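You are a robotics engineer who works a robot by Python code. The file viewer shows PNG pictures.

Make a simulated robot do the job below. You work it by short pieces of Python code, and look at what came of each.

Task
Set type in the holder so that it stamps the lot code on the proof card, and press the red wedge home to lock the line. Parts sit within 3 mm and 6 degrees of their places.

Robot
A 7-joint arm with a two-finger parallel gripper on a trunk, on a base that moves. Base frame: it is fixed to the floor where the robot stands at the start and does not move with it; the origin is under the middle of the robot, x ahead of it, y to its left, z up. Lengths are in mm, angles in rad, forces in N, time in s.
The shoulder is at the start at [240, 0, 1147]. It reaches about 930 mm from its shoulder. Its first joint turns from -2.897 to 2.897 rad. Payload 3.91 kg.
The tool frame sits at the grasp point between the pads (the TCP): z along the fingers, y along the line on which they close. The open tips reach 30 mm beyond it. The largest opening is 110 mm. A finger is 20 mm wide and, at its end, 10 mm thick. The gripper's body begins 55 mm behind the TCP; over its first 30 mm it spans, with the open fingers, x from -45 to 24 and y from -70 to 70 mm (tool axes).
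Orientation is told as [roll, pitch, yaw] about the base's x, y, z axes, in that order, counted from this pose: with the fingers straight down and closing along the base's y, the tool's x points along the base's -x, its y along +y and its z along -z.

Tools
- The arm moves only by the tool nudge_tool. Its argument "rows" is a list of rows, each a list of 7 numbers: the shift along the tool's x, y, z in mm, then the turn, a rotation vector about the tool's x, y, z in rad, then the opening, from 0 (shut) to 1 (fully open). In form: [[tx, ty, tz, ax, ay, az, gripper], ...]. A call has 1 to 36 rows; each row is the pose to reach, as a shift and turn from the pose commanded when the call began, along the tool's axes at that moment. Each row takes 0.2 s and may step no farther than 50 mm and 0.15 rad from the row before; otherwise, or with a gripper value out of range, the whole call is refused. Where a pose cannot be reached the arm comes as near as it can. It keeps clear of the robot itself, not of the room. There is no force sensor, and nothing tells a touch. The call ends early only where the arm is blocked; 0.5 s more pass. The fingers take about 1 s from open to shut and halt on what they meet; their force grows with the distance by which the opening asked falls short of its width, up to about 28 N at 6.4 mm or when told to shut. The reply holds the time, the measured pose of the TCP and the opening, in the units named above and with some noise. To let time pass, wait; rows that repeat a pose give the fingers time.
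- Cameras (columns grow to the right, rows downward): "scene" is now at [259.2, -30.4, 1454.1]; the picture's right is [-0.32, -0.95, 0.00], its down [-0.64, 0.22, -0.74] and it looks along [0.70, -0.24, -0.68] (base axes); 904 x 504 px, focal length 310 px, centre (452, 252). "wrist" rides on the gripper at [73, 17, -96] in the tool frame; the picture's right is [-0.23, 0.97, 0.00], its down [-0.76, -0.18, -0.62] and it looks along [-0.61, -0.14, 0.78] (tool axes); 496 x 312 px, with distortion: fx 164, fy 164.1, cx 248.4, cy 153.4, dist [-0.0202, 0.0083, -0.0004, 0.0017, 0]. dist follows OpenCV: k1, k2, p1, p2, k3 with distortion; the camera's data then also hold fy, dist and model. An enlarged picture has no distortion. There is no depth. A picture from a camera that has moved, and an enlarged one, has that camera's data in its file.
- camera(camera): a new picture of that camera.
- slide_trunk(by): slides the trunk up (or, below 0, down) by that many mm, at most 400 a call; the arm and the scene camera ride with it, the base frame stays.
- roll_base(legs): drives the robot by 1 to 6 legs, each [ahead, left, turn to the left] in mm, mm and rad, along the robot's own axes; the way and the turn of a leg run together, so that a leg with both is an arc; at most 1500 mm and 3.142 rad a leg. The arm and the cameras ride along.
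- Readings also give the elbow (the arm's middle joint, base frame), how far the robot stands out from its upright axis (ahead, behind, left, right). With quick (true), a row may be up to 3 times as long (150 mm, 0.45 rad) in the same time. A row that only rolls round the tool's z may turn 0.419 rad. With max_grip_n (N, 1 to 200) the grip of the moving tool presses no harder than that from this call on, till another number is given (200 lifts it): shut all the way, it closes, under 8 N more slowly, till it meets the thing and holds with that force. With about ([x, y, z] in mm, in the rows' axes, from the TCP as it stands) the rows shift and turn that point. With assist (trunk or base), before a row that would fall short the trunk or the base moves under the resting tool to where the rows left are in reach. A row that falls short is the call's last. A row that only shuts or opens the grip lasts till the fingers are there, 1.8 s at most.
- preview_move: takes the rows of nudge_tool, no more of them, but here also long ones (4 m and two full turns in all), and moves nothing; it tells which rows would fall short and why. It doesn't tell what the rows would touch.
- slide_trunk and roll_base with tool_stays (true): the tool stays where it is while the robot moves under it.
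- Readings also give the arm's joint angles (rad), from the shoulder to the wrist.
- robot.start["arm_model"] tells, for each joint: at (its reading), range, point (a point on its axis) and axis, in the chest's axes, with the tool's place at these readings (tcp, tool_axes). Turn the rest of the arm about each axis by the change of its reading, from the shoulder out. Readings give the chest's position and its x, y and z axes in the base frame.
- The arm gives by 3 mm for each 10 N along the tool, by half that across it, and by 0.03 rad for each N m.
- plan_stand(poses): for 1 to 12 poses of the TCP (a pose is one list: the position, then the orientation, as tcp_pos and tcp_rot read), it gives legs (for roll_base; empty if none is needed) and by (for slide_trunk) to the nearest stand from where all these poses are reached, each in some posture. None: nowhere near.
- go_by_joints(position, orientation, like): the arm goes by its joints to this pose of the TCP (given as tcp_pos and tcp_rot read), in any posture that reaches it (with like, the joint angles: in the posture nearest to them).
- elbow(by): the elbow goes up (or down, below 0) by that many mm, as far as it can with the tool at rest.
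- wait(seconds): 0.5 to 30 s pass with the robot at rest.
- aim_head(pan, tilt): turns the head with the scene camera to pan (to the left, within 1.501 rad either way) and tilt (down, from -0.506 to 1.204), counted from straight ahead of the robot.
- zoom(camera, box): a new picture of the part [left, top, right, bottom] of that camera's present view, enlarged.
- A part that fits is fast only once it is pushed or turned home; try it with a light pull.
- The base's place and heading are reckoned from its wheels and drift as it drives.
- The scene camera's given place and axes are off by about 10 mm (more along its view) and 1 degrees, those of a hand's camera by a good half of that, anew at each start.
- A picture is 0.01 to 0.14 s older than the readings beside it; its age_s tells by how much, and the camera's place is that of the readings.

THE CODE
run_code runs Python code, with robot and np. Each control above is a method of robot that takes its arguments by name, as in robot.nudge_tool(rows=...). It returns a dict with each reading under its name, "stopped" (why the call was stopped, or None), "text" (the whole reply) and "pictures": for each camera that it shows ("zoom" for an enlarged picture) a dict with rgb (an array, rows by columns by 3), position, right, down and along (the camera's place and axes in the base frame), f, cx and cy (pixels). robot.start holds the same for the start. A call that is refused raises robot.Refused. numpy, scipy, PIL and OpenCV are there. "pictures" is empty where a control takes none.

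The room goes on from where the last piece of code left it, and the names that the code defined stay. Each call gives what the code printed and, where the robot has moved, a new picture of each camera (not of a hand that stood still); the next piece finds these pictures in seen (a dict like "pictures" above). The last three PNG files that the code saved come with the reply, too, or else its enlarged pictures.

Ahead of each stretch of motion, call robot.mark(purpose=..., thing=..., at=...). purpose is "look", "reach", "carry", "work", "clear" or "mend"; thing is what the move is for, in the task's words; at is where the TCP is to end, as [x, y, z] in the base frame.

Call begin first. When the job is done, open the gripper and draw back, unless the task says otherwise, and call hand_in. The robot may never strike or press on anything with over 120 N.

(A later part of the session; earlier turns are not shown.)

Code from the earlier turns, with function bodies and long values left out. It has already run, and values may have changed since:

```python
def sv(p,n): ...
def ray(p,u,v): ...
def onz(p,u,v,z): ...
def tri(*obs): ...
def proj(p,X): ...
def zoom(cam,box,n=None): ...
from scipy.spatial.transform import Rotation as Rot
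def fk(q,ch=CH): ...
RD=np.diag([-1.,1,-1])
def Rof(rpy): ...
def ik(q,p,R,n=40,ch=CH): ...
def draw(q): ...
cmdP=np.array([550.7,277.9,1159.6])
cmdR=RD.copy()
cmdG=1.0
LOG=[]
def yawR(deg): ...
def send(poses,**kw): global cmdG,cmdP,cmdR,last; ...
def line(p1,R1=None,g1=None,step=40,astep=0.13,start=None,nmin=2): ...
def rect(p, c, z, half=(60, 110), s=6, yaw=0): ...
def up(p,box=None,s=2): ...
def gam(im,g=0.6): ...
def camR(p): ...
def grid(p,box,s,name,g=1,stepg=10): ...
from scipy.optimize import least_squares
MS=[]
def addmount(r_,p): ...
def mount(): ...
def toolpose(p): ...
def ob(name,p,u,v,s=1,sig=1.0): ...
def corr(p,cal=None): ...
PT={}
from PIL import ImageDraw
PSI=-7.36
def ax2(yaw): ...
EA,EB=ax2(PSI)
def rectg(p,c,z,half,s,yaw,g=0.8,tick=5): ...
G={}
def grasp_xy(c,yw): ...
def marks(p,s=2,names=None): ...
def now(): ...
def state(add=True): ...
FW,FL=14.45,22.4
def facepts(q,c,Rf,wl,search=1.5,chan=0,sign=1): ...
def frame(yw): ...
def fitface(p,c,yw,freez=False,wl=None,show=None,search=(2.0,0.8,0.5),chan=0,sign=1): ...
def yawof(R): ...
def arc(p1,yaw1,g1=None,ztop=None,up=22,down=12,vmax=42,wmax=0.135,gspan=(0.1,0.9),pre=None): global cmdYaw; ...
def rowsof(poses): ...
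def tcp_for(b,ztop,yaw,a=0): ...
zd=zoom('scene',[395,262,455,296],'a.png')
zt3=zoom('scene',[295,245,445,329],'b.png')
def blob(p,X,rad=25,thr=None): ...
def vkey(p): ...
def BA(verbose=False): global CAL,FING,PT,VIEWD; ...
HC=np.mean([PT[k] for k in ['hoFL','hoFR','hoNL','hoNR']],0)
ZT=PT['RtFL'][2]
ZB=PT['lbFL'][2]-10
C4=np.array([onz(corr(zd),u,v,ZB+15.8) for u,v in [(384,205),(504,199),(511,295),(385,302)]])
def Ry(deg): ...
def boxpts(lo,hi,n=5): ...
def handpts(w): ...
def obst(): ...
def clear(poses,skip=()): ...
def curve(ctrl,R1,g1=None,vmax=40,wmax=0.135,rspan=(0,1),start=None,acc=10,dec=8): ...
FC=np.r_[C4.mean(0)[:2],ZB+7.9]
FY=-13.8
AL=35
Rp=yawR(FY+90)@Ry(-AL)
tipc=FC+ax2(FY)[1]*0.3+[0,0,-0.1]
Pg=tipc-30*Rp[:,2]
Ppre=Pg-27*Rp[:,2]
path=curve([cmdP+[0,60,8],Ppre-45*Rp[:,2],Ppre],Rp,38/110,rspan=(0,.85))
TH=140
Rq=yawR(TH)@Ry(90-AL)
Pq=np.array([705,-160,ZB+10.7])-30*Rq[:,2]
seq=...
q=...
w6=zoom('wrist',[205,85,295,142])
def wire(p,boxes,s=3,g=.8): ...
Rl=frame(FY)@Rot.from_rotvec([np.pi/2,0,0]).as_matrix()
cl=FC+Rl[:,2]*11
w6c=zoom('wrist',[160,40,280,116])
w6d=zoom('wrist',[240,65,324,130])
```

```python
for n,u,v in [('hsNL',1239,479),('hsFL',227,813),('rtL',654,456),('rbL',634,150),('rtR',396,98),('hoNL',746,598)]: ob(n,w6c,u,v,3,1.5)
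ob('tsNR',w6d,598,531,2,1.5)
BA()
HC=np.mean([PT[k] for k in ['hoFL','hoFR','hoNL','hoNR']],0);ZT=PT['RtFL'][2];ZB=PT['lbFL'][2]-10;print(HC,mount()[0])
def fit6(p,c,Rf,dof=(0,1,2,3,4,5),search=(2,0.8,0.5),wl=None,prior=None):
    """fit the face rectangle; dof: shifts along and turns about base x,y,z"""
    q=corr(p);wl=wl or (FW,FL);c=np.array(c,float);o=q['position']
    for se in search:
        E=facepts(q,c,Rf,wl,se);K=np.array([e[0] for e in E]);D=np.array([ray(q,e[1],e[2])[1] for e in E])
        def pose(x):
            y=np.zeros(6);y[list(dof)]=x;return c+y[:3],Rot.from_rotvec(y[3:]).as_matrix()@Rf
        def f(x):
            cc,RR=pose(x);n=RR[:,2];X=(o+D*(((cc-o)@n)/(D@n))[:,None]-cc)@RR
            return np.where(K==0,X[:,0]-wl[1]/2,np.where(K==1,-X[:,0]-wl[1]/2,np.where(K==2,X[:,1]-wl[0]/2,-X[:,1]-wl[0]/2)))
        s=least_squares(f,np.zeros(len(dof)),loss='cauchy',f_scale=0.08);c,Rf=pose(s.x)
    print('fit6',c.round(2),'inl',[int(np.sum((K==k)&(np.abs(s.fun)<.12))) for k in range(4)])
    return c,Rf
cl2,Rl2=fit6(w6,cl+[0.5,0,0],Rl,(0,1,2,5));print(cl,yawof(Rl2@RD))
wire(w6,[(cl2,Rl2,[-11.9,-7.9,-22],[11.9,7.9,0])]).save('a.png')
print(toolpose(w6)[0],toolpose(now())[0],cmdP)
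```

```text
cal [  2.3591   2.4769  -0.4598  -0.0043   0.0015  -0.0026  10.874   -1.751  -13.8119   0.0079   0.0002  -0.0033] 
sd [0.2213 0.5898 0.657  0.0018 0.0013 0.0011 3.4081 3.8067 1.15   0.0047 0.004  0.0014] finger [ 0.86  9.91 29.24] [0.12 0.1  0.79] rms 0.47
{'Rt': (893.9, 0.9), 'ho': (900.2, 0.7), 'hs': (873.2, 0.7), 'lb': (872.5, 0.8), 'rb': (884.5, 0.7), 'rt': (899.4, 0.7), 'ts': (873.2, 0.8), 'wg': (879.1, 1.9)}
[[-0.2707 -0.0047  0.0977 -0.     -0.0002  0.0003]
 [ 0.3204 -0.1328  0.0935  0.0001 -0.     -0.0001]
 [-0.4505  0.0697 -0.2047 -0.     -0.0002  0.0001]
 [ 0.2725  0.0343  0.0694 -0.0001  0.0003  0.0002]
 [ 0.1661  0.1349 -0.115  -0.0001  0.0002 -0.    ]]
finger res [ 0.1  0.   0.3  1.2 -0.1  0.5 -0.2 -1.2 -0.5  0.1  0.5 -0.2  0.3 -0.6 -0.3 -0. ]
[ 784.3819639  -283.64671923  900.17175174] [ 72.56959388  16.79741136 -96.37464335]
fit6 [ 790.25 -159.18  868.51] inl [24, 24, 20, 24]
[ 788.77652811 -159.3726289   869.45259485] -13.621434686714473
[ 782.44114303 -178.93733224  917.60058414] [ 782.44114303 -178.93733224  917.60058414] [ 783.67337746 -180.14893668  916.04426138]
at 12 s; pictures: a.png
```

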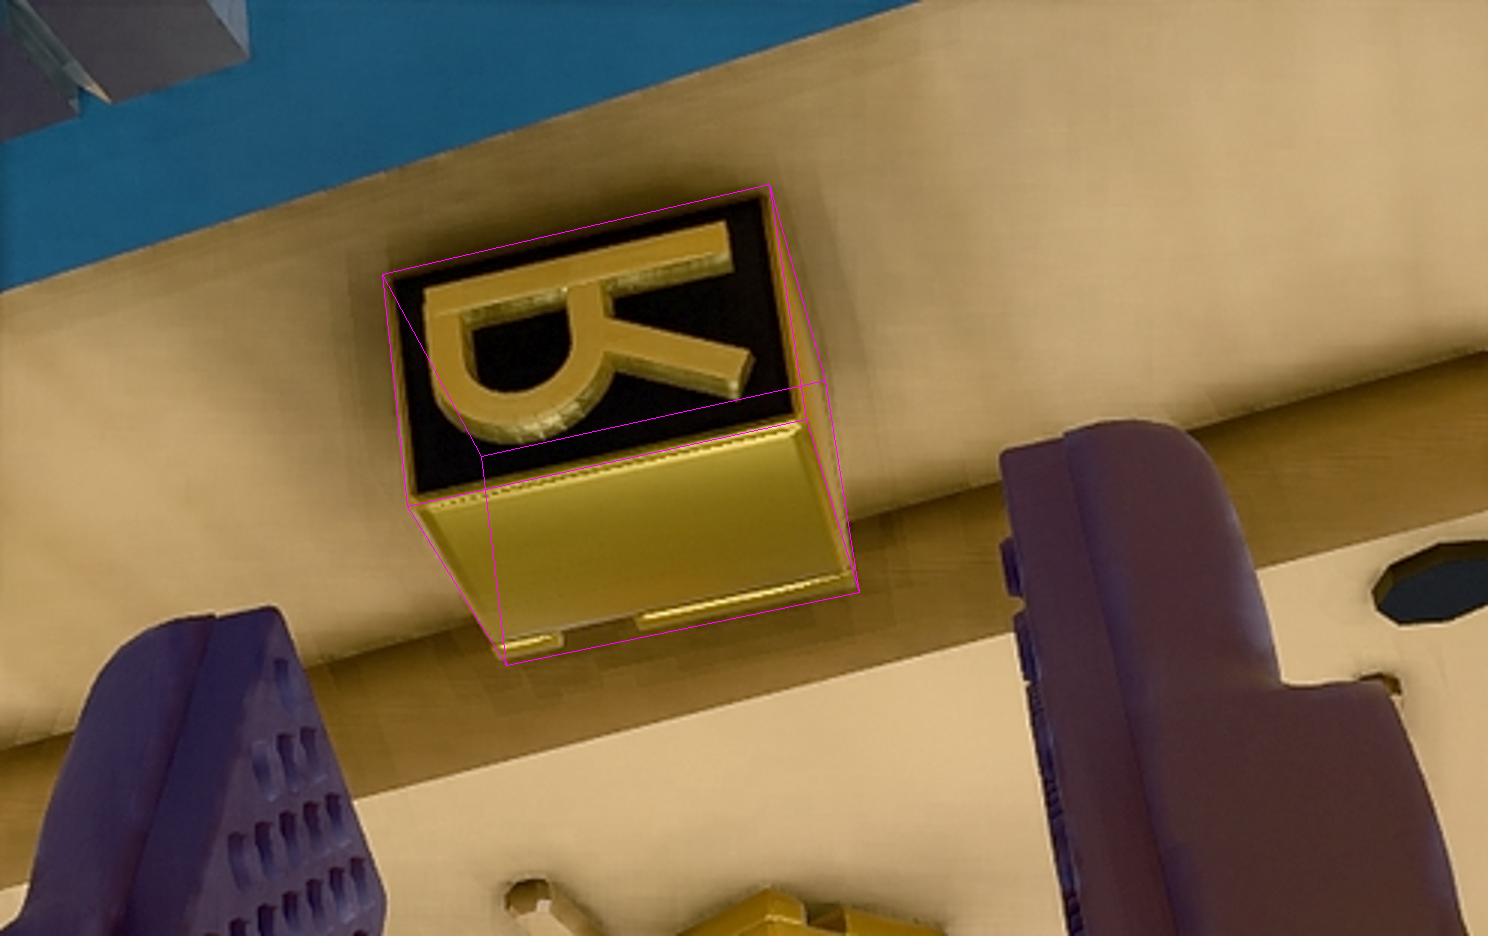

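```python
for m in MS: print(m[0].round(2),np.degrees(Rot.from_matrix(m[1]@mount()[1].T).as_rotvec()).round(2))
q=corr(w6d);top=onz(q,645/2,484/2,872.5);
o,d=ray(q,623/2,396/2);print(top,o+d*((top-o)@EB)/(d@EB))
for P_,R_,r_ in LOG:
    p,R,_,_=fk(np.array(r_['joint angles']),np.array(r_['chest position']));print((p-P_).round(1),(np.array(r_['tcp_pos'])-P_).round(1),r_['chest position'])
```

```text
[ 73.    17.1  -97.26] [0.1  0.08 0.01]
[ 72.1   16.5  -96.71] [0.09 0.   0.02]
[ 72.2   17.   -96.31] [ 0.08 -0.05  0.02]
[ 73.17  16.6  -96.45] [-0.07 -0.03 -0.01]
[ 73.17  16.6  -96.45] [-0.07 -0.05 -0.01]
[ 72.78  15.48 -96.48] [-0.15 -0.06 -0.05]
[ 71.56  18.32 -94.96] [0.02 0.11 0.02]
[ 743.84301138 -110.67080602  872.5       ] [ 743.90273432 -110.67852028  860.64864794]
[-0.1  0.9 -1.5] [-0.8  1.1 -0.7] [140.1, -0.1, 1143.8]
[ 0.9 -0.7  0.5] [ 0.2 -1.1  0.1] [140.3, -0.5, 1146.8]
[-0.3 -1.1  0.7] [ 0.6 -0.5  1. ] [140.3, -0.6, 1146.8]
[ 0.1 -1.   0.7] [ 0.8 -0.1  1. ] [140.3, -0.5, 1146.8]
[-0.1 -0.9 -1.4] [-1.  -0.3 -0.9] [140.3, -0.3, 1153.5]
[-0.3 -0.4  1.4] [-0.2 -0.7  2.4] [140.7, -0.3, 1154.9]
at 12 s; pictures: none, as the robot has not moved
```

```python
ZB=860.6;PH=21.4
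t6,R6=toolpose(w6)
FC=cl2-Rl2[:,2]*PH/2
Rp=yawR(-13.6+90)@Ry(-AL)
tipc=FC-Rl2[:,2]*0.3+[0,0,-0.2]
Pg=tipc-30*Rp[:,2]
tgt=cmdP+(Pg-t6);print(Pg,tgt)
r=send(line(tgt,Rp,step=15))
w7=zoom('wrist',[205,95,295,152]);t,R=state()
c7,R7=fit6(w7,cl2,Rl2,(0,1,2,5));print('tip centre in piece frame',R7.T@(t+30*R[:,2]-c7))
zoom('scene',[400,240,500,300],'c.png');
```

```text
[ 788.79202736 -165.21668069  892.88594722] [ 790.02426179 -166.42828513  891.32962445]
t 13.4 stopped None pos [788.6, -167.3, 892.2] err [-1.4 -0.9  0.9] roterr deg [ 0.09  0.08 -0.07] w 37.3 q [1.185, 1.227, -1.401, 1.382, 1.766, -1.429, -1.196] rows 3
tool [ 788.72 -167.09  892.71] err [-1.31 -0.66  1.38] rot err deg [ 0.02  0.24 -0.15]
fit6 [ 790.54 -159.65  869.04] inl [24, 24, 24, 24]
tip centre in piece frame [-0.16848974 -0.91694488 -9.5238618 ]
at 13 s; pictures: scene, wrist, c.png
```

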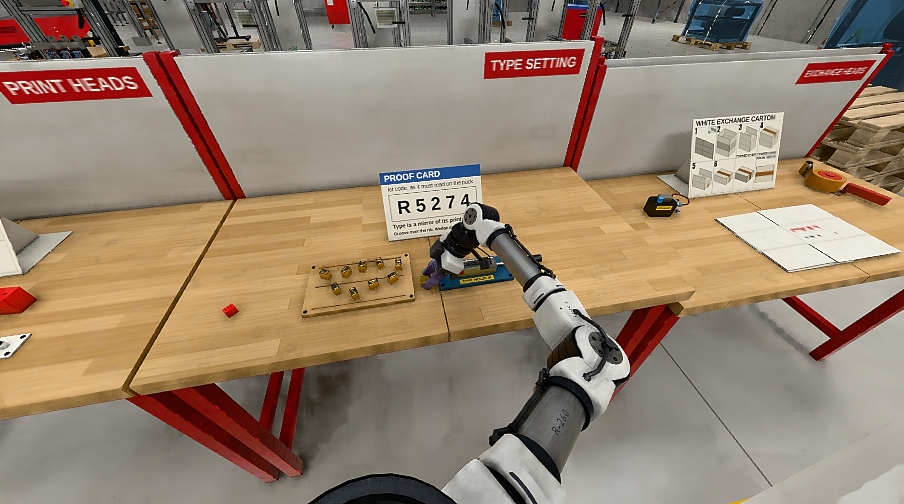

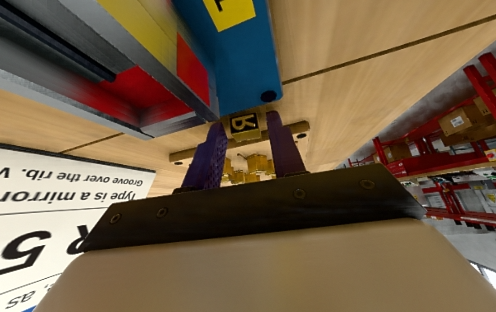

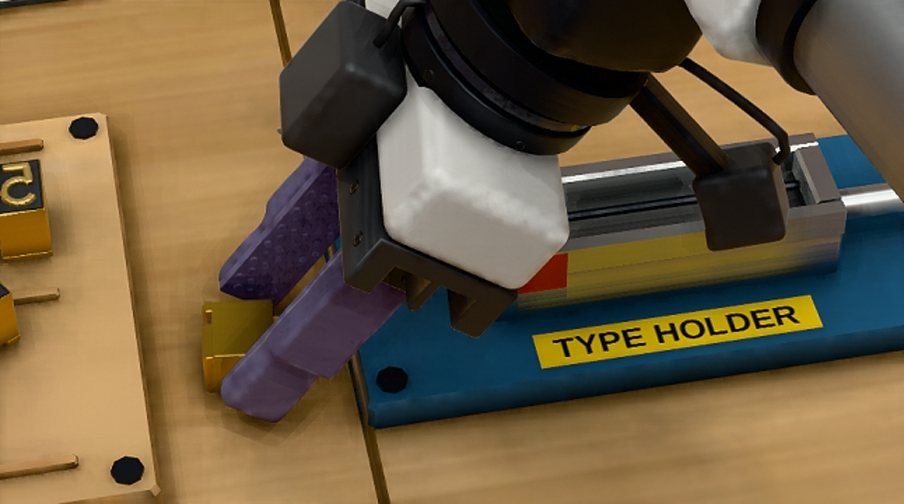

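```python
import time
def inhand(c0,R0,dof=(0,1,2,3,4,5),name=None):
    p=zoom('wrist',[205,95,295,152],name);t,R=toolpose(p)
    c,Rf=fit6(p,t+R@c0,R@R0,dof,search=(2.5,1.0,0.5))
    ci,Ri=R.T@(c-t),R.T@Rf
    print('  in tool',ci.round(2),'turn since',np.degrees(Rot.from_matrix(Ri@R0.T).as_rotvec()).round(1))
    return ci,Ri
ci,Ri=R.T@(c7-t),R.T@R7;print(ci)
r=send([(cmdP,cmdR,0.0)])
ci1,Ri1=inhand(ci,Ri,(0,1,2),'a.png')
r=send(line(cmdP+[0,0,5],step=10))
ci2,Ri2=inhand(ci1,Ri1,(0,1,2),'b.png')
r=robot.wait(seconds=1.5);print(r['t'],r['gripper_width'],r['tcp_pos'])
ci3,Ri3=inhand(ci2,Ri2,(0,1,2),'c.png')
```

```text
[ 7.28071384 -0.09899567 23.7907709 ]
t 14.1 stopped None pos [788.5, -167.3, 892.3] err [-1.5 -0.9  1. ] roterr deg [ 0.09  0.08 -0.07] w 23.4 q [1.185, 1.227, -1.4, 1.382, 1.766, -1.431, -1.196] rows 1
fit6 [ 790.13 -159.78  869.18] inl [21, 20, 22, 24]
  in tool [ 7.46  0.16 23.52] turn since [-0. -0.  0.]
t 14.9 stopped None pos [789.4, -166.9, 896.6] err [-0.6 -0.5  0.3] roterr deg [ 0.09  0.08 -0.07] w 23.3 q [1.183, 1.232, -1.395, 1.384, 1.768, -1.435, -1.189] rows 2
fit6 [ 790.58 -159.99  872.62] inl [22, 20, 16, 24]
  in tool [ 7.37  0.12 23.63] turn since [ 0. -0.  0.]
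16.4 23.3 [789.4, -166.8, 896.4]
fit6 [ 790.58 -159.96  872.45] inl [22, 20, 19, 24]
  in tool [ 7.43  0.14 23.54] turn since [0. 0. 0.]
at 16 s; pictures: scene, wrist, a.png, b.png, c.png
```

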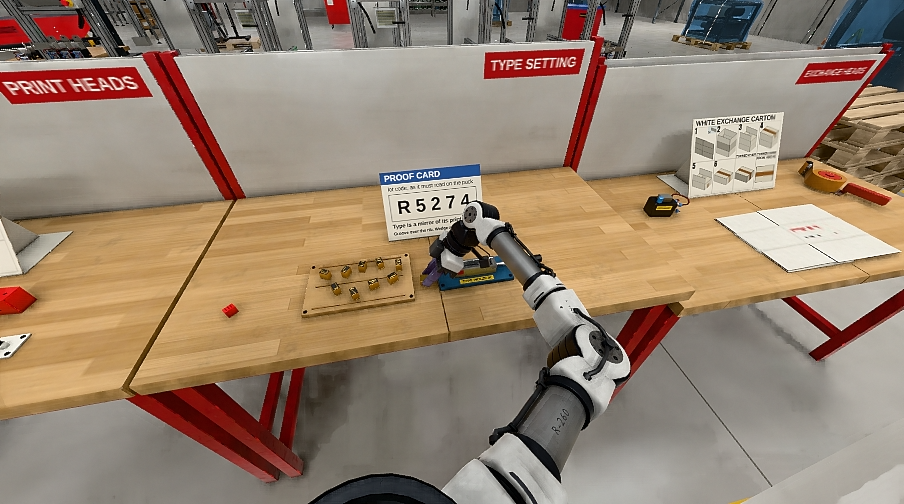

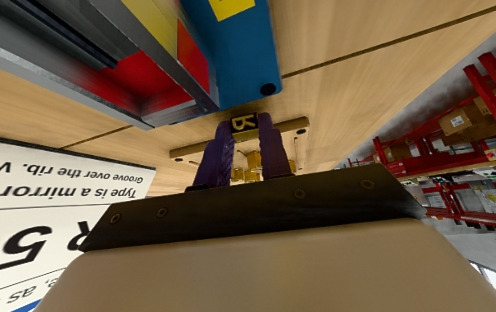

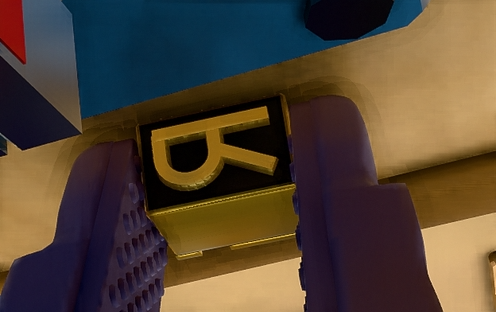

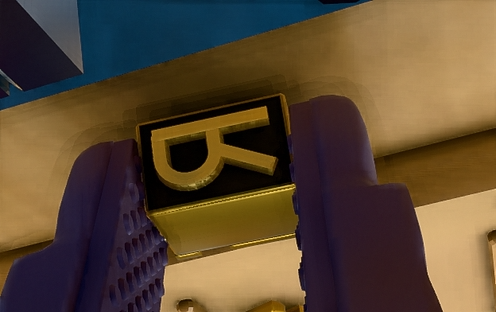

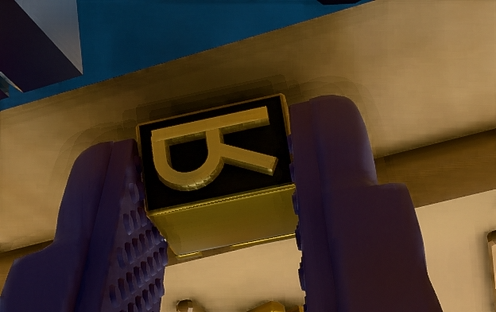

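```python
Rq=frame(TH-90)@Ri3.T
face=np.array([705,-160,ZB+PH]);Pq=face-Rq@ci3
path=curve([cmdP+[0,0,40],np.r_[Pq[:2],Pq[2]+55],Pq+[0,0,5]],Rq,rspan=(0.08,.9),wmax=0.12,vmax=25)
print(len(path),Pq,clear(path))
print([round(float(min((p+R@(ci3+Ri3@np.array([0,a,b])))[2] for a in (-8,8) for b in (0,-PH))-ZB),1) for p,R,g in path])
print(robot.preview_move(rows=rowsof(path))['text'])
robot.mark(purpose='mend',thing='fallen type R: stand it face up',at=[float(x) for x in Pq])
r=send(path)
t,R=state()
ci4,Ri4=inhand(ci3,Ri3,(0,1,2),'a.png')
print('face z',(t+R@ci4)[2]-ZB-PH,'normal',(R@Ri4)[:,2])
zoom('scene',[390,260,490,330],'c.png');
```

```text
18 [ 687.14347941 -144.64445652  889.39954686] {'fing-plate': 24.6, 'fing-tray': 24.9, 'fing-table': 8.3}
[14.8, 19.3, 21.7, 23.3, 24.4, 25.3, 26.0, 26.6, 27.1, 27.5, 27.8, 28.0, 27.8, 27.2, 25.6, 22.3, 13.2, 5.0]
every row is in reach
t 20.4 stopped None pos [685.8, -145.4, 895.6] err [-1.3 -0.8  1.2] roterr deg [-0.    0.2  -0.08] w 23.3 q [1.192, 1.665, -2.054, 2.332, 0.401, -1.571, -1.068] rows 18
tool [ 688.2  -144.51  895.01] err [1.05 0.13 0.61] rot err deg [ 0.05  0.14 -0.12]
fit6 [ 706.63 -159.99  886.94] inl [24, 20, 24, 24]
  in tool [ 7.23 -0.2  24.33] turn since [-0.  0.  0.]
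face z 4.938299518484293 normal [ 0.00237987 -0.00079783  0.99999685]
at 20 s; pictures: scene, wrist, a.png, c.png
```

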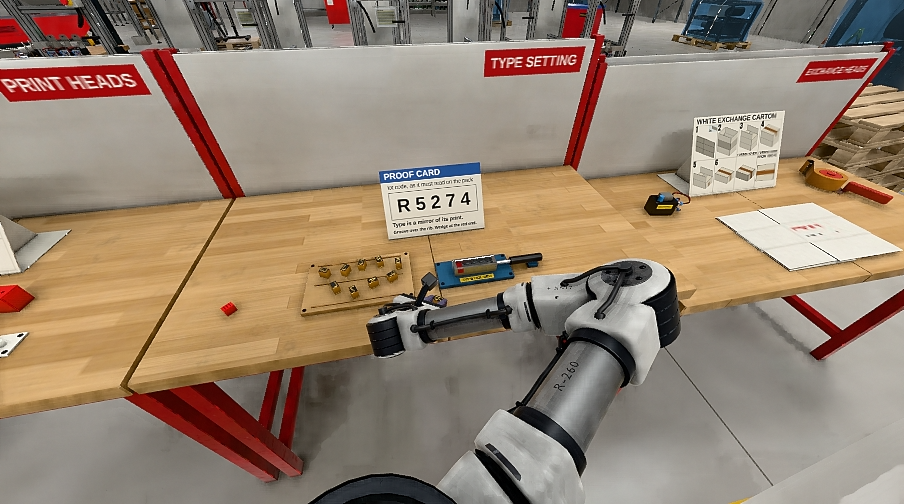

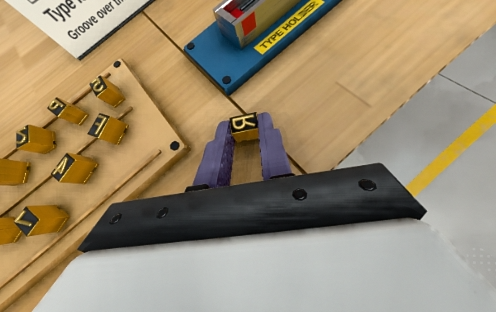

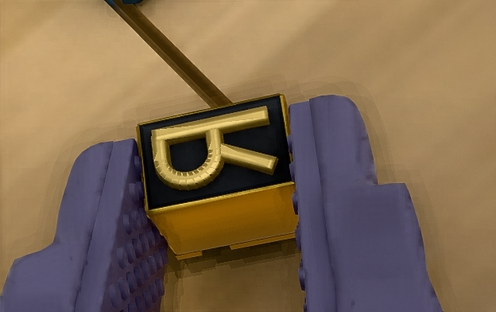

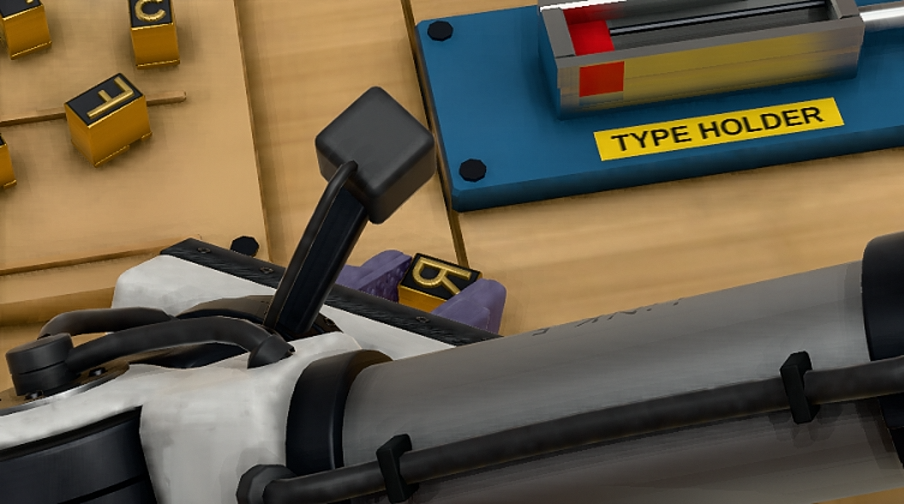

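```python
r=send(line(cmdP+[0,0,-6.0],step=6)+[(cmdP+[0,0,-6.0],cmdR,38/110)])
t,R=state()
ci5,Ri5=inhand(ci4,Ri4,(0,1,2,5),'a.png')
cR=t+R@ci5;ywR=yawof(R@Ri5@RD);print(cR,ywR)
GD=9.6
Pv=np.r_[grasp_xy(cR,ywR),ZB+PH-GD+30];Rv=yawR(ywR+90)
tip0=cmdP+30*cmdR[:,2];tip1=Pv+30*Rv[:,2]+[0,0,-0.3]
rv=Rot.from_matrix(Rv@cmdR.T).as_rotvec();path=[]
for i in range(1,10):
    h=i/9;f=.5*h+.5*(3*h*h-2*h**3);Rk=Rot.from_rotvec(rv*f).as_matrix()@cmdR
    path.append((tip0+(tip1-tip0)*f+[0,0,3*np.sin(np.pi*f)]-30*Rk[:,2],Rk,38/110))
print(clear(path),robot.preview_move(rows=rowsof(path))['text'])
```

```text
t 21.2 stopped None pos [686.5, -144.3, 888.4] err [-0.6  0.3  0. ] roterr deg [ 0.02  0.18 -0.03] w 38.2 q [1.189, 1.656, -2.07, 2.323, 0.386, -1.567, -1.065] rows 3
tool [ 687.34 -145.15  889.93] err [ 0.19 -0.51  1.53] rot err deg [-0.    0.18 -0.03]
fit6 [ 706.26 -159.92  883.41] inl [24, 24, 24, 24]
  in tool [ 8.46 -1.02 23.37] turn since [-0.1 -0.   0. ]
[ 706.26150297 -159.92173168  883.4055761 ] 49.90543319358163
{'fing-table': 3.4} every row is in reach
at 21 s; pictures: scene, wrist, a.png
```

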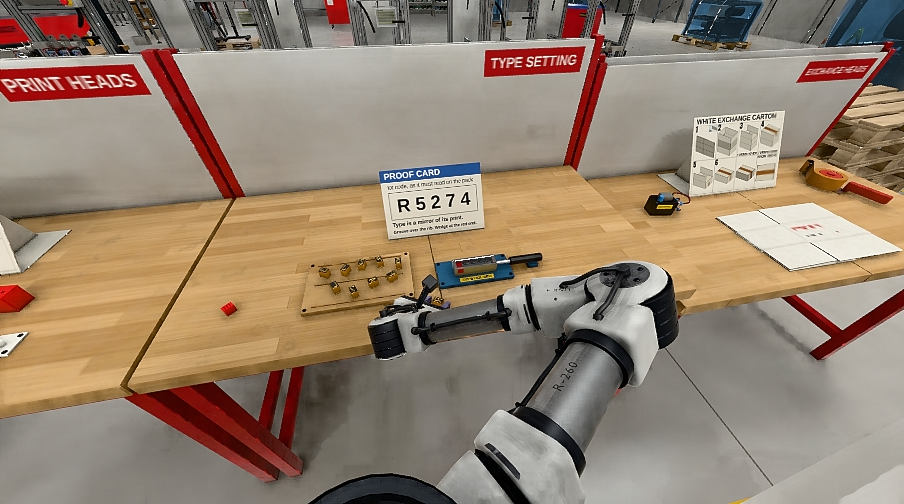

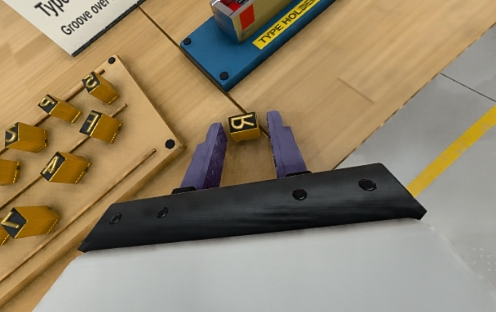

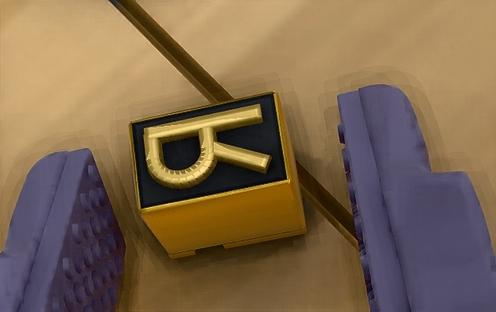

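```python
robot.mark(purpose='mend',thing='type R: grip it upright',at=[float(x) for x in Pv])
r=send(path);cmdYaw=ywR+90
t,R=state()
w8=zoom('wrist',[205,95,295,152],'a.png')
c,yw=fitface(w8,cR,ywR,freez=True);print('in tool',R.T@(c-t),yawof(R)-90-yw)
c,yw=fitface(w8,np.r_[cR[:2],ZB+PH],ywR);print('in tool',R.T@(c-t),yawof(R)-90-yw)
```

```text
t 23.5 stopped None pos [703.7, -157.8, 902.3] err [-0.3  0.2  0.2] roterr deg [ 0.09 -0.07 -0.05] w 38.2 q [1.237, 1.635, -1.737, 1.841, 1.588, -1.391, -1.843] rows 9
tool [ 703.4  -158.51  901.46] err [-0.57 -0.52 -0.64] rot err deg [ 0.11 -0.1  -0.06]
face [ 706.03 -160.95  881.45] yaw 49.95 size [14.45 22.4 ] inl [24, 24, 24, 24]
in tool [ 3.58584839  0.22348061 20.00628359] -0.10260066326007689
face [ 706.21 -161.21  882.  ] yaw 49.96 size [14.38 22.29] inl [24, 24, 24, 24]
in tool [ 3.8961113   0.30544904 19.46026634] -0.11532852559579965
at 23 s; pictures: scene, wrist, a.png
```

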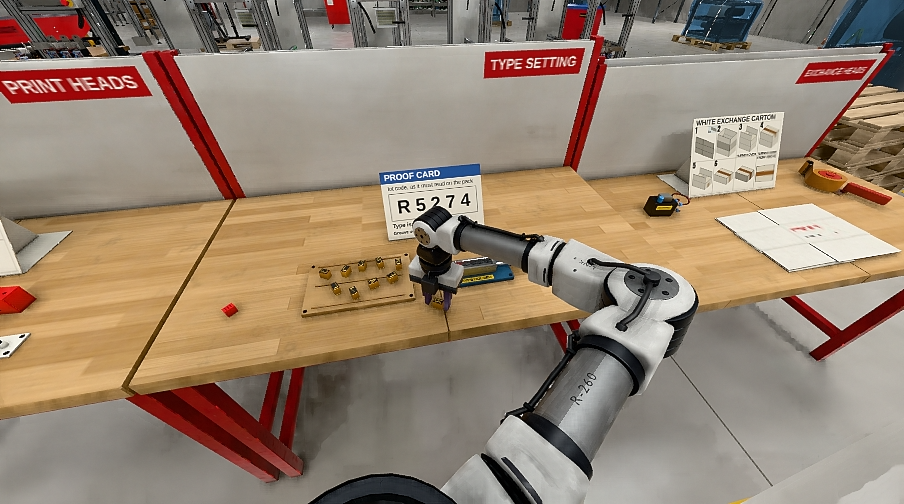

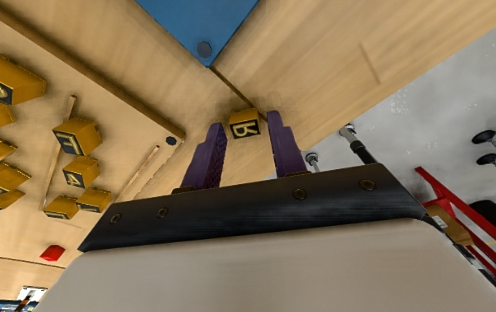

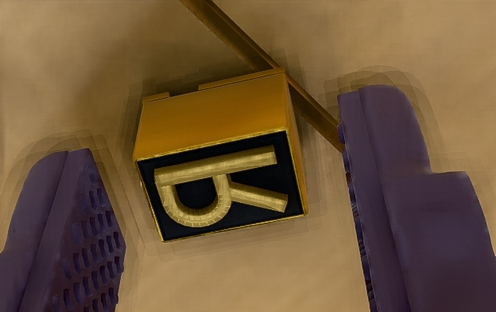

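```python
r=send([(cmdP,cmdR,0.0)])
RiU=np.array([[0,-1,0],[-1,0,0],[0,0,-1.]])   # piece axes in the tool (camera on the piece's right)
ci,Ri=inhand(np.array([3.6,0.1,20.0]),RiU,(0,1,2,5))
INT=ci
ZF=HC[2]-10.2
p1=tcp_for(-39.0,HC[2]+PH+5,PSI+90)
path=arc(p1,PSI+90,up=25,down=5,ztop=p1[2]+10,vmax=25,wmax=0.1)
print(len(path),p1,robot.preview_move(rows=rowsof(path))['text'])
robot.mark(purpose='carry',thing='type R',at=[float(x) for x in tcp_for(-40.8,ZF+PH,PSI+90)])
r=send(path);cmdYaw=PSI+90
t,R=state()
w9=zoom('wrist',[205,85,295,142]);marks(w9,3).save('a.png')
```

```text
t 24.2 stopped None pos [703.8, -157.8, 902.4] err [-0.2  0.2  0.3] roterr deg [ 0.09 -0.07 -0.05] w 23.3 q [1.237, 1.635, -1.737, 1.843, 1.588, -1.391, -1.843] rows 1
fit6 [ 706.32 -160.52  881.3 ] inl [24, 14, 24, 24]
  in tool [ 3.5  -0.25 20.25] turn since [-0.   0.   0.1]
14 [ 779.58770792 -318.82516726  946.82004155] every row is in reach
t 27.5 stopped None pos [778.6, -319.7, 947.0] err [-1.  -0.9  0.2] roterr deg [-0.01 -0.11  0.27] w 23.2 q [1.15, 1.681, -1.717, 1.243, 1.723, -1.466, -1.37] rows 14
tool [ 778.47 -319.02  946.21] err [-1.11 -0.2  -0.61] rot err deg [ 0.   -0.02  0.3 ]
at 27 s; pictures: scene, wrist, a.png
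```

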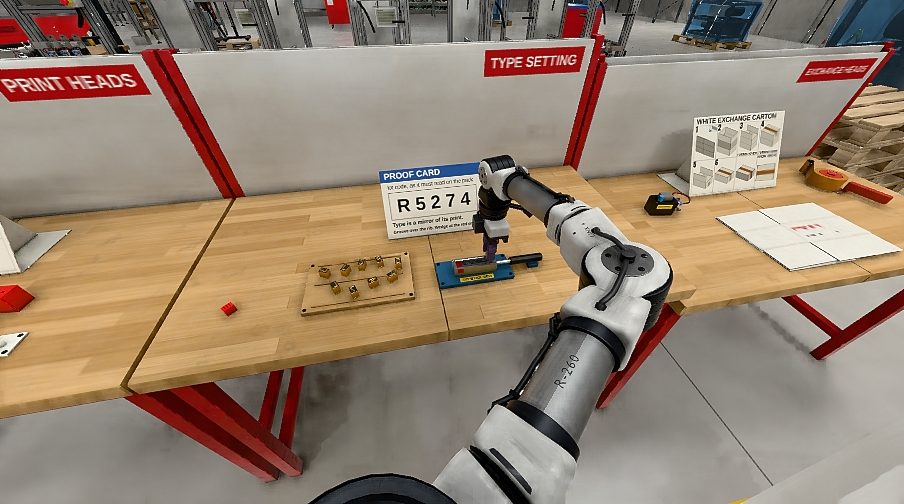

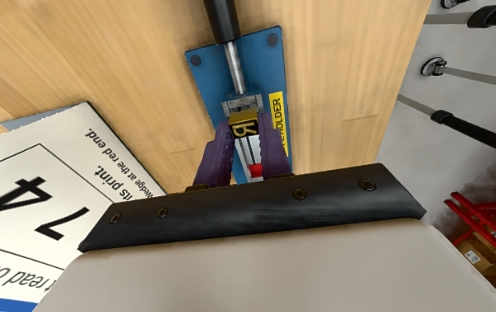

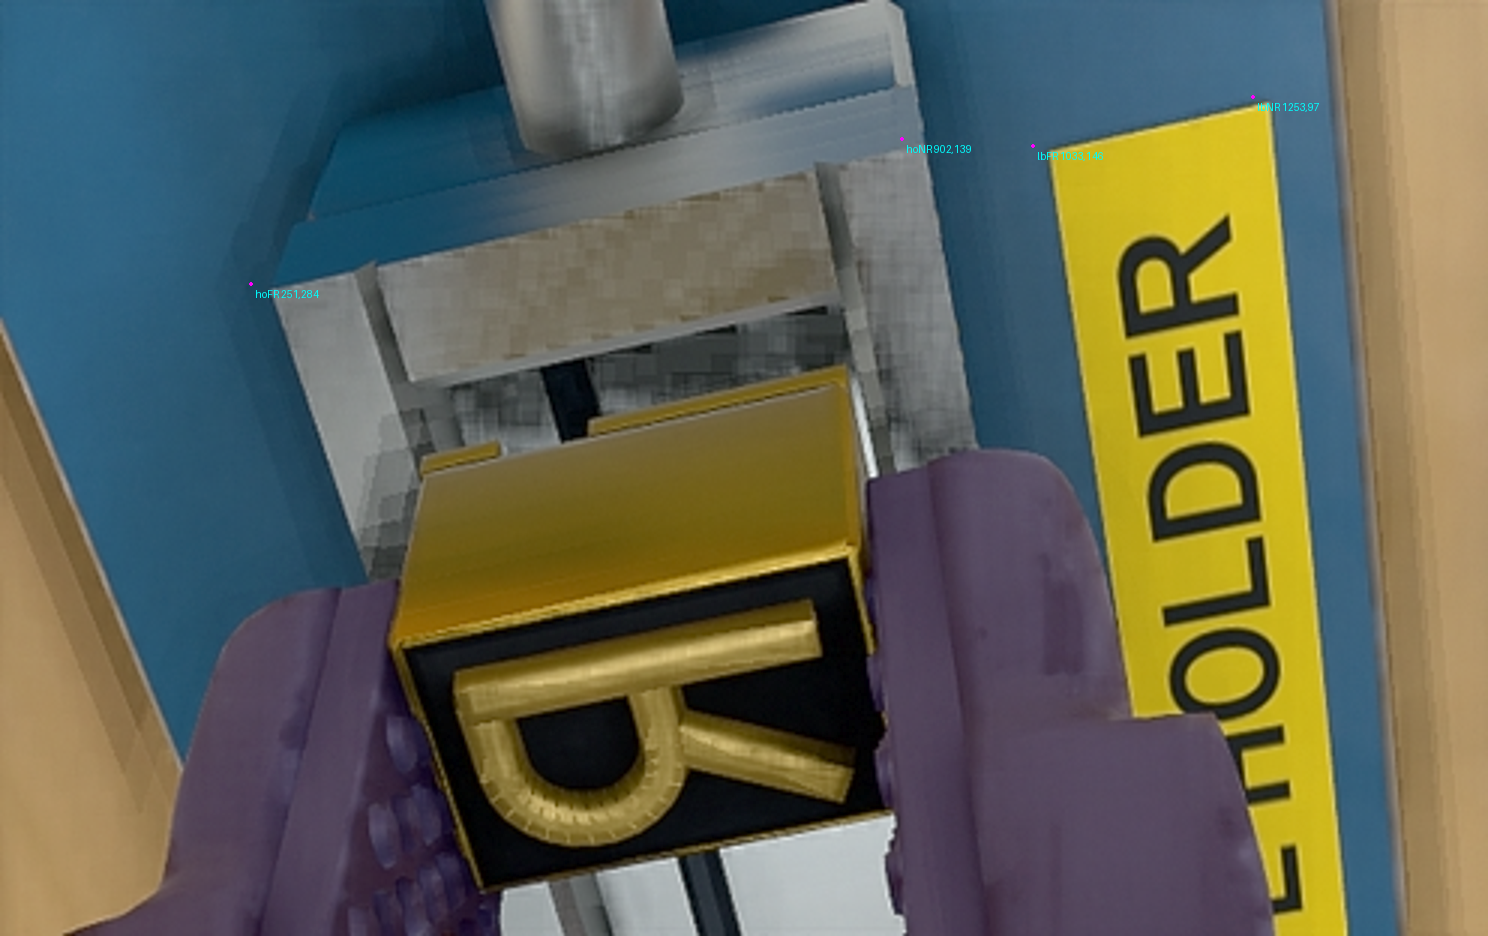

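```python
FH=frame(PSI)
def hoff(obs):
    """shift (and yaw) of the holder as this view sees it"""
    def f(x):
        r=[]
        for p,X,u,v in obs:
            Y=HC+Rot.from_rotvec([0,0,x[3]]).as_matrix()@(X-HC)+x[:3]
            r+=list(proj(corr(p),Y)-[u,v])
        return np.r_[r,x[:3]/1.5,x[3]/0.002]
    s=least_squares(f,np.zeros(4));print('holder shift',s.x[:3].round(2),'yaw',np.degrees(s.x[3]).round(2),'res',s.fun[:-4].round(1))
    Rh=Rot.from_rotvec([0,0,s.x[3]]).as_matrix()@FH
    return HC+s.x[:3],Rh
def H(a,b,z=0): return HC+FH@np.array([a,b,z])
for k in ['hoFL','hoFR','hoNL','hoNR','lbFR','lbNR','lbFL','lbNL']: print(k,(FH.T@(PT[k]-HC)).round(2))
hc,Rh=hoff([(w9,PT[n],u/3,v/3) for n,u,v in [('hoFR',274,290),('hoNR',924,148),('lbFR',1051,151),('lbNR',1271,103)]])
t,R=toolpose(w9)
c,Rf=fit6(w9,t+R@ci,R@Ri,(0,1,2,5))
print('in tool',R.T@(c-t),'in holder',Rh.T@(c-hc),'bottom',Rh.T@(c-Rf[:,2]*PH-hc),np.degrees(Rot.from_matrix(Rh.T@Rf).as_rotvec()))
wire(w9,[(c,Rf,[-11.9,-7.9,-PH],[11.9,7.9,0]),(hc,Rh,[-13.5,-50,0],[13.5,50,0]),(hc,Rh,[-18.2,-57,0],[18.2,57,0])]).save('a.png')
```

```text
hoFL [18.32 56.74  0.  ]
hoFR [ 18.22 -57.01   0.  ]
hoNL [-18.31  57.22   0.  ]
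hoNR [-18.23 -56.94   0.  ]
lbFR [-26.   -45.16 -27.66]
lbNR [-40.   -45.2  -27.66]
lbFL [-25.99  44.62 -27.66]
lbNL [-40.05  45.32 -27.66]
holder shift [-0.97  0.81 -0.14] yaw -0.01 res [-0.1  0.2  0.  -0.6 -0.1  0.5  0.1 -0. ]
fit6 [ 778.26 -322.49  925.95] inl [24, 13, 17, 24]
in tool [ 3.47588181 -0.21059187 20.25106286] in holder [ -0.01667171 -39.99483906  25.92393239] bottom [ -0.0083161  -39.99259846   4.52393414] [ 0.00595876 -0.02238181  0.20562577]
at 27 s; pictures: a.png
```

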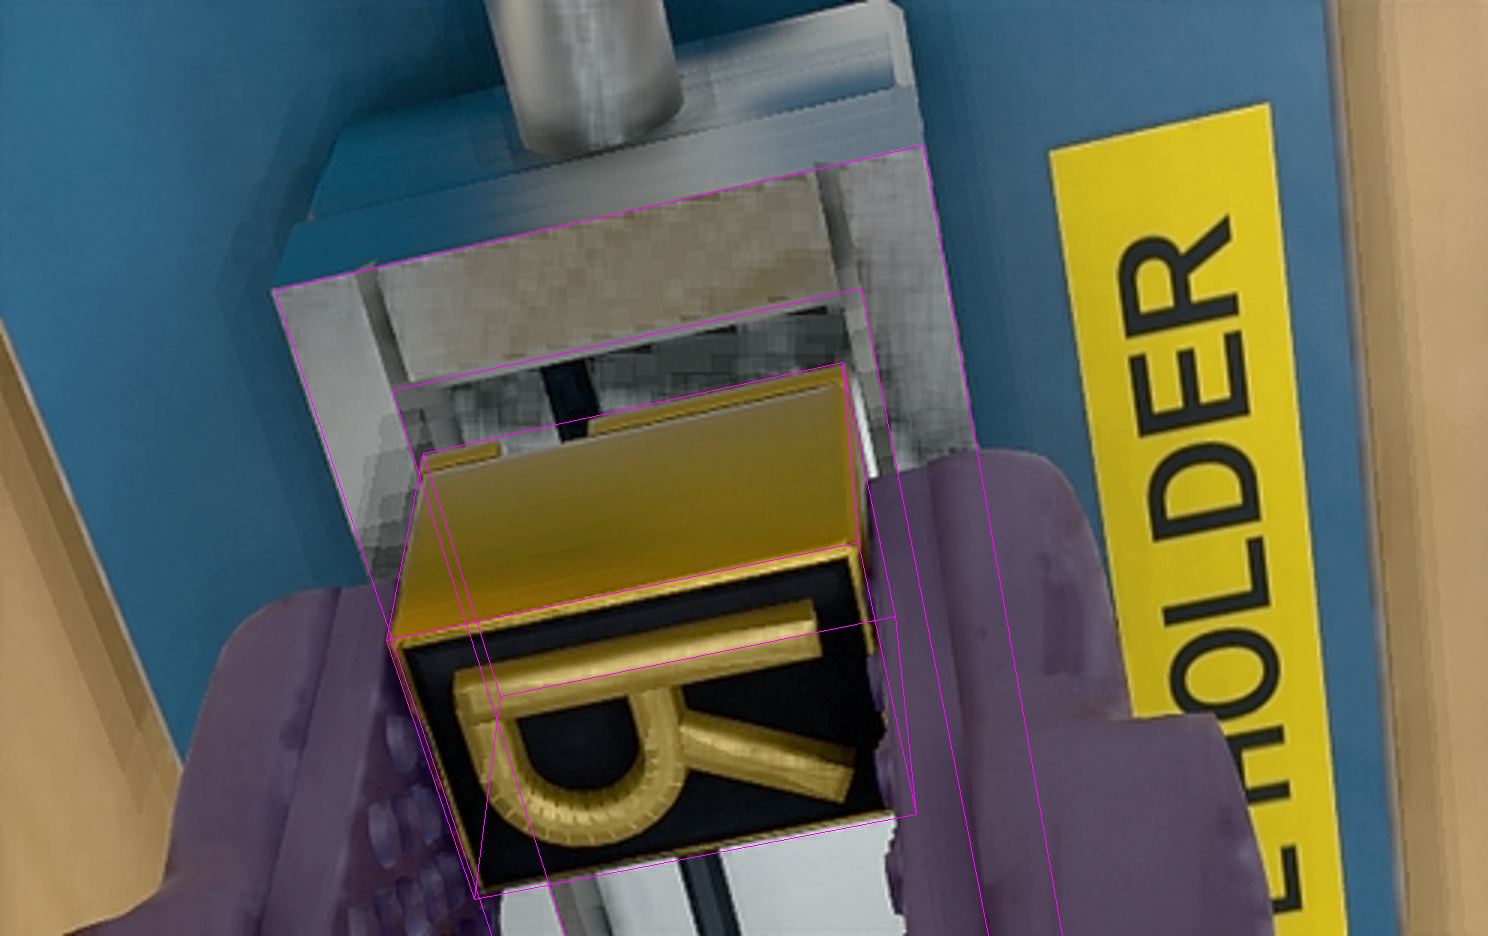

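```python
P0_=cmdP.copy()
Rk=yawR(PSI+90-0.15);cmdYaw=PSI+90-0.15
path=[(P0_+FH@np.array(d),Rk,0.0) for d in [(0,.4,-3),(0,.4,-7.5),(0,.4,-11.5),(0,.2,-14.2),(0,-1.3,-14.8)]]
r=send(path)
t,R=state()
w10=zoom('wrist',[205,95,295,152]);marks(w10,3).save('a.png')
zoom('scene',[440,235,530,290],'b.png');
```

```text
t 28.6 stopped None pos [779.0, -321.4, 933.5] err [-0.4 -1.3  1.5] roterr deg [-0.01 -0.06 -0.1 ] w 23.2 q [1.148, 1.658, -1.724, 1.241, 1.705, -1.452, -1.361] rows 5
tool [ 779.16 -320.28  933.57] err [-0.26 -0.17  1.55] rot err deg [ 0.03 -0.08 -0.05]
at 29 s; pictures: scene, wrist, a.png, b.png
```

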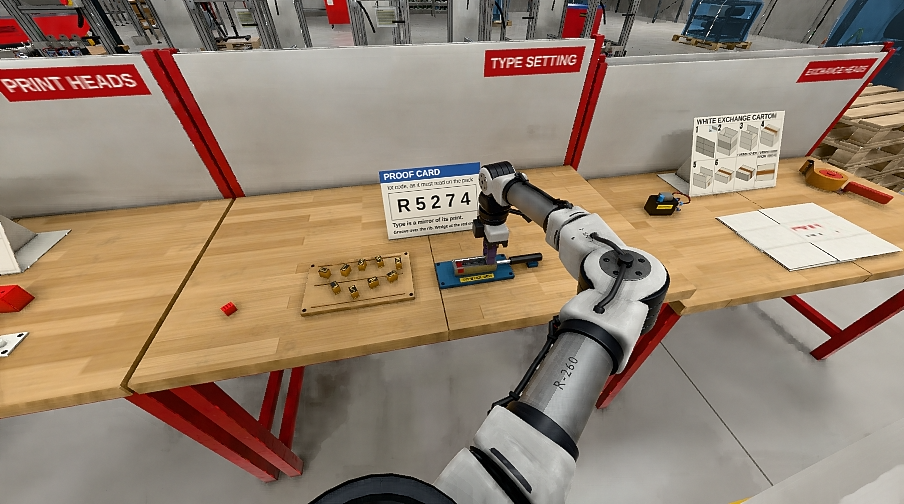

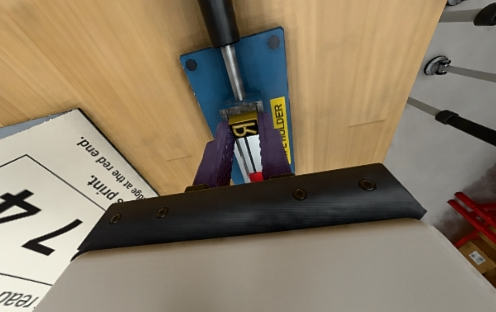

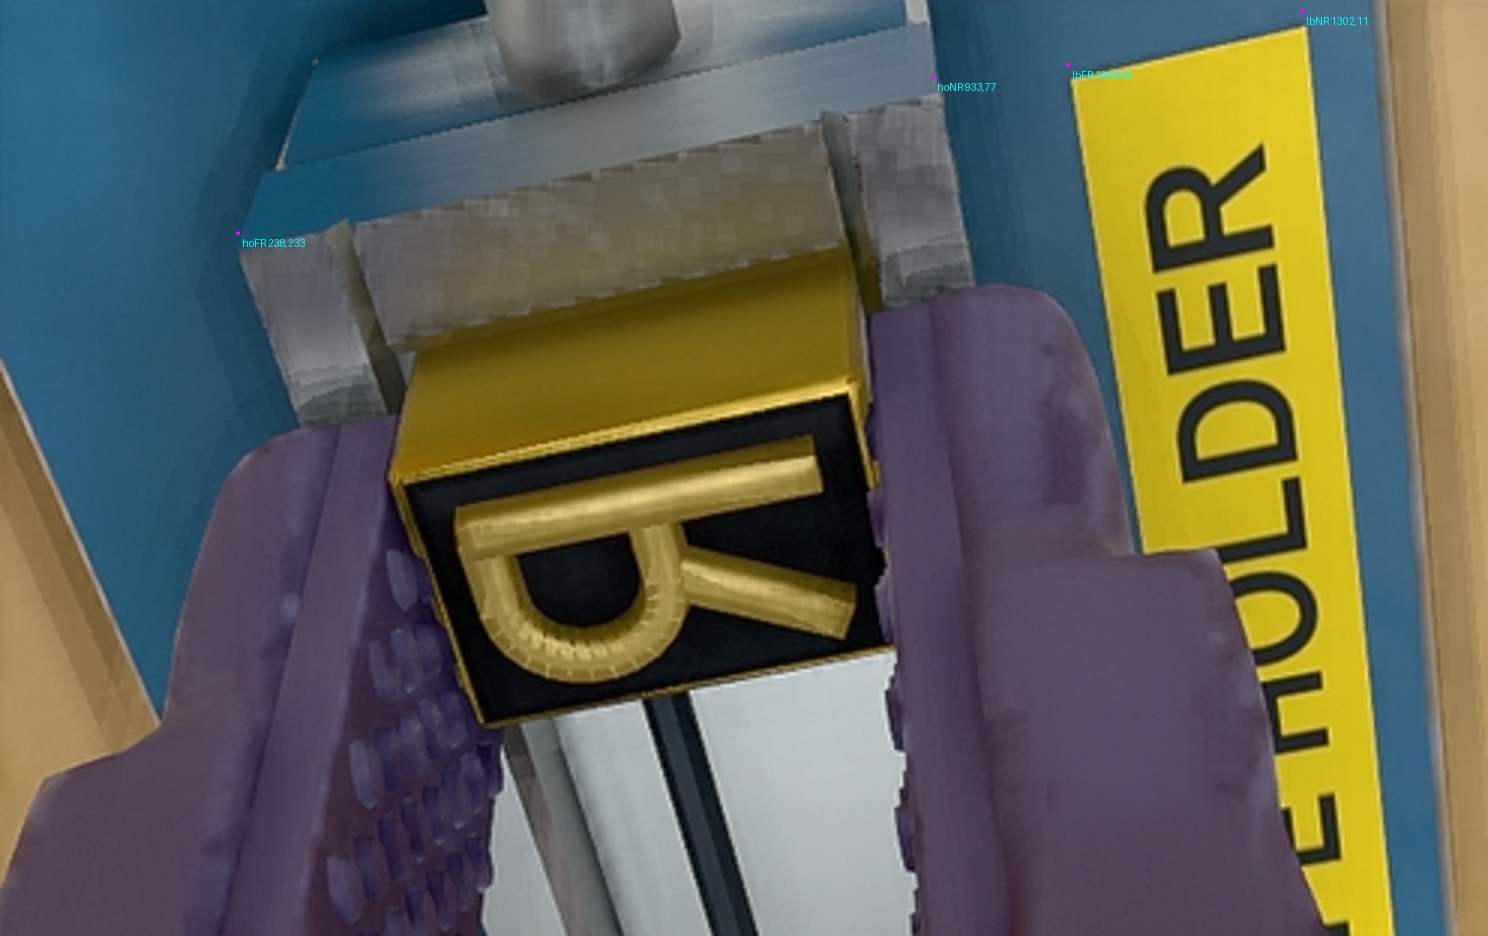

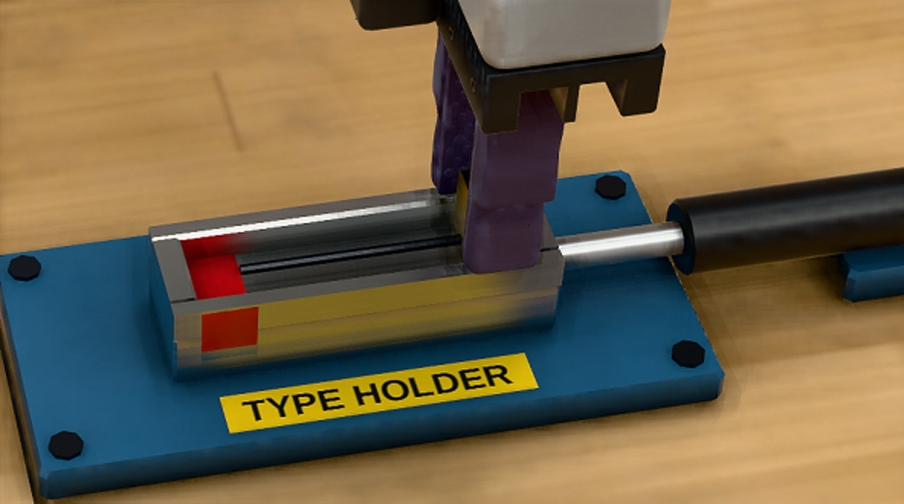

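```python
hc,Rh=hoff([(w10,PT[n],u/3,v/3) for n,u,v in [('hoFR',239,251),('hoNR',940,96),('lbFR',1071,80),('lbNR',1307,27)]])
t,R=toolpose(w10)
c,Rf=fit6(w10,t+R@ci,R@Ri,(0,1,2,5))
print('in tool',R.T@(c-t),'in holder',Rh.T@(c-hc),'bottom',Rh.T@(c-Rf[:,2]*PH-hc),np.degrees(Rot.from_matrix(Rh.T@Rf).as_rotvec()))
```

```text
holder shift [0.01 0.54 1.14] yaw -0.02 res [ 0.4  0.1 -0.7 -0.3  0.4  0.1  0.1 -0. ]
fit6 [ 778.95 -323.64  913.29] inl [24, 11, 20, 24]
in tool [ 3.37059621 -0.20784998 20.2728326 ] in holder [ -0.19807004 -40.89467441  11.98110363] bottom [ -0.17012623 -40.87917861  -9.41887251] [ 0.04165449 -0.07472358 -0.255015  ]
at 29 s; pictures: none, as the robot has not moved
```

```python
def release(w=38):
    return send([(cmdP,cmdR,w/110)])
robot.mark(purpose='clear',thing='type R',at=[float(x) for x in cmdP+[0,0,25]])
r=release()
w11=zoom('wrist',[205,95,295,152]);marks(w11,3).save('a.png')
t,R=state()
c,Rf=fit6(w11,t+R@ci,R@Ri,(0,1,2,5));print('in tool',R.T@(c-t));c11=c
for n in '5274': G[n]=fitface(zt3,np.r_[G[n][0][:2],ZT],G[n][1])
c,yw=G['5'];g=grasp_xy(c,yw)
path=arc([g[0],g[1],ZT+30+12],yw+90,up=18,down=5,ztop=962,vmax=40)
print(len(path),clear(path[2:]),robot.preview_move(rows=rowsof(path))['text'])
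robot.mark(purpose='reach',thing='type 5',at=[float(g[0]),float(g[1]),float(ZT+30-GD)])
r=send(path);cmdYaw=yw+90
t,R=state()
w12=zoom('wrist',[205,85,295,142],'b.png')
c5,yw5=fitface(w12,c,yw,freez=True);print('in tool',R.T@(c5-t),yawof(R)-90-yw5)
```

```text
t 29.4 stopped None pos [778.9, -321.7, 932.7] err [-0.5 -1.6  0.7] roterr deg [ 0.11 -0.07 -0.1 ] w 38.2 q [1.15, 1.658, -1.724, 1.239, 1.705, -1.452, -1.365] rows 1
tool [ 778.69 -322.62  932.57] err [-0.73 -2.51  0.55] rot err deg [ 0.09 -0.14 -0.06]
fit6 [ 778.81 -324.83  912.14] inl [24, 24, 20, 24]
in tool [ 2.20846725 -0.36719073 20.43171804]
face [858.86 -94.77 893.94] yaw -7.78 size [14.98 22.87] inl [13, 19, 21, 22]
face [883.96  -1.62 893.94] yaw 158.24 size [14.8  22.88] inl [21, 18, 24, 21]
face [794.58  28.68 893.94] yaw 13.76 size [14.83 22.77] inl [22, 21, 24, 14]
face [810.42 -20.53 893.94] yaw -77.86 size [14.69 22.68] inl [22, 24, 17, 22]
11 {'fing-types': 10.9} every row is in reach
t 32.0 stopped None pos [858.6, -92.9, 935.3] err [-0.7 -1.1 -0.6] roterr deg [-0.01 -0.06  0.17] w 38.2 q [0.764, 1.665, -1.719, 1.25, 1.707, -1.459, -0.969] rows 11
tool [858.65 -92.25 937.24] err [-0.62 -0.46  1.3 ] rot err deg [ 0.11 -0.08  0.16]
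face [858.32 -94.44 895.28] yaw -7.41 size [14.45 22.4 ] inl [24, 24, 24, 24]
in tool [ 2.29491876  0.0875143  41.95580841] -0.21057373375612265
at 32 s; pictures: scene, wrist, a.png, b.png
```

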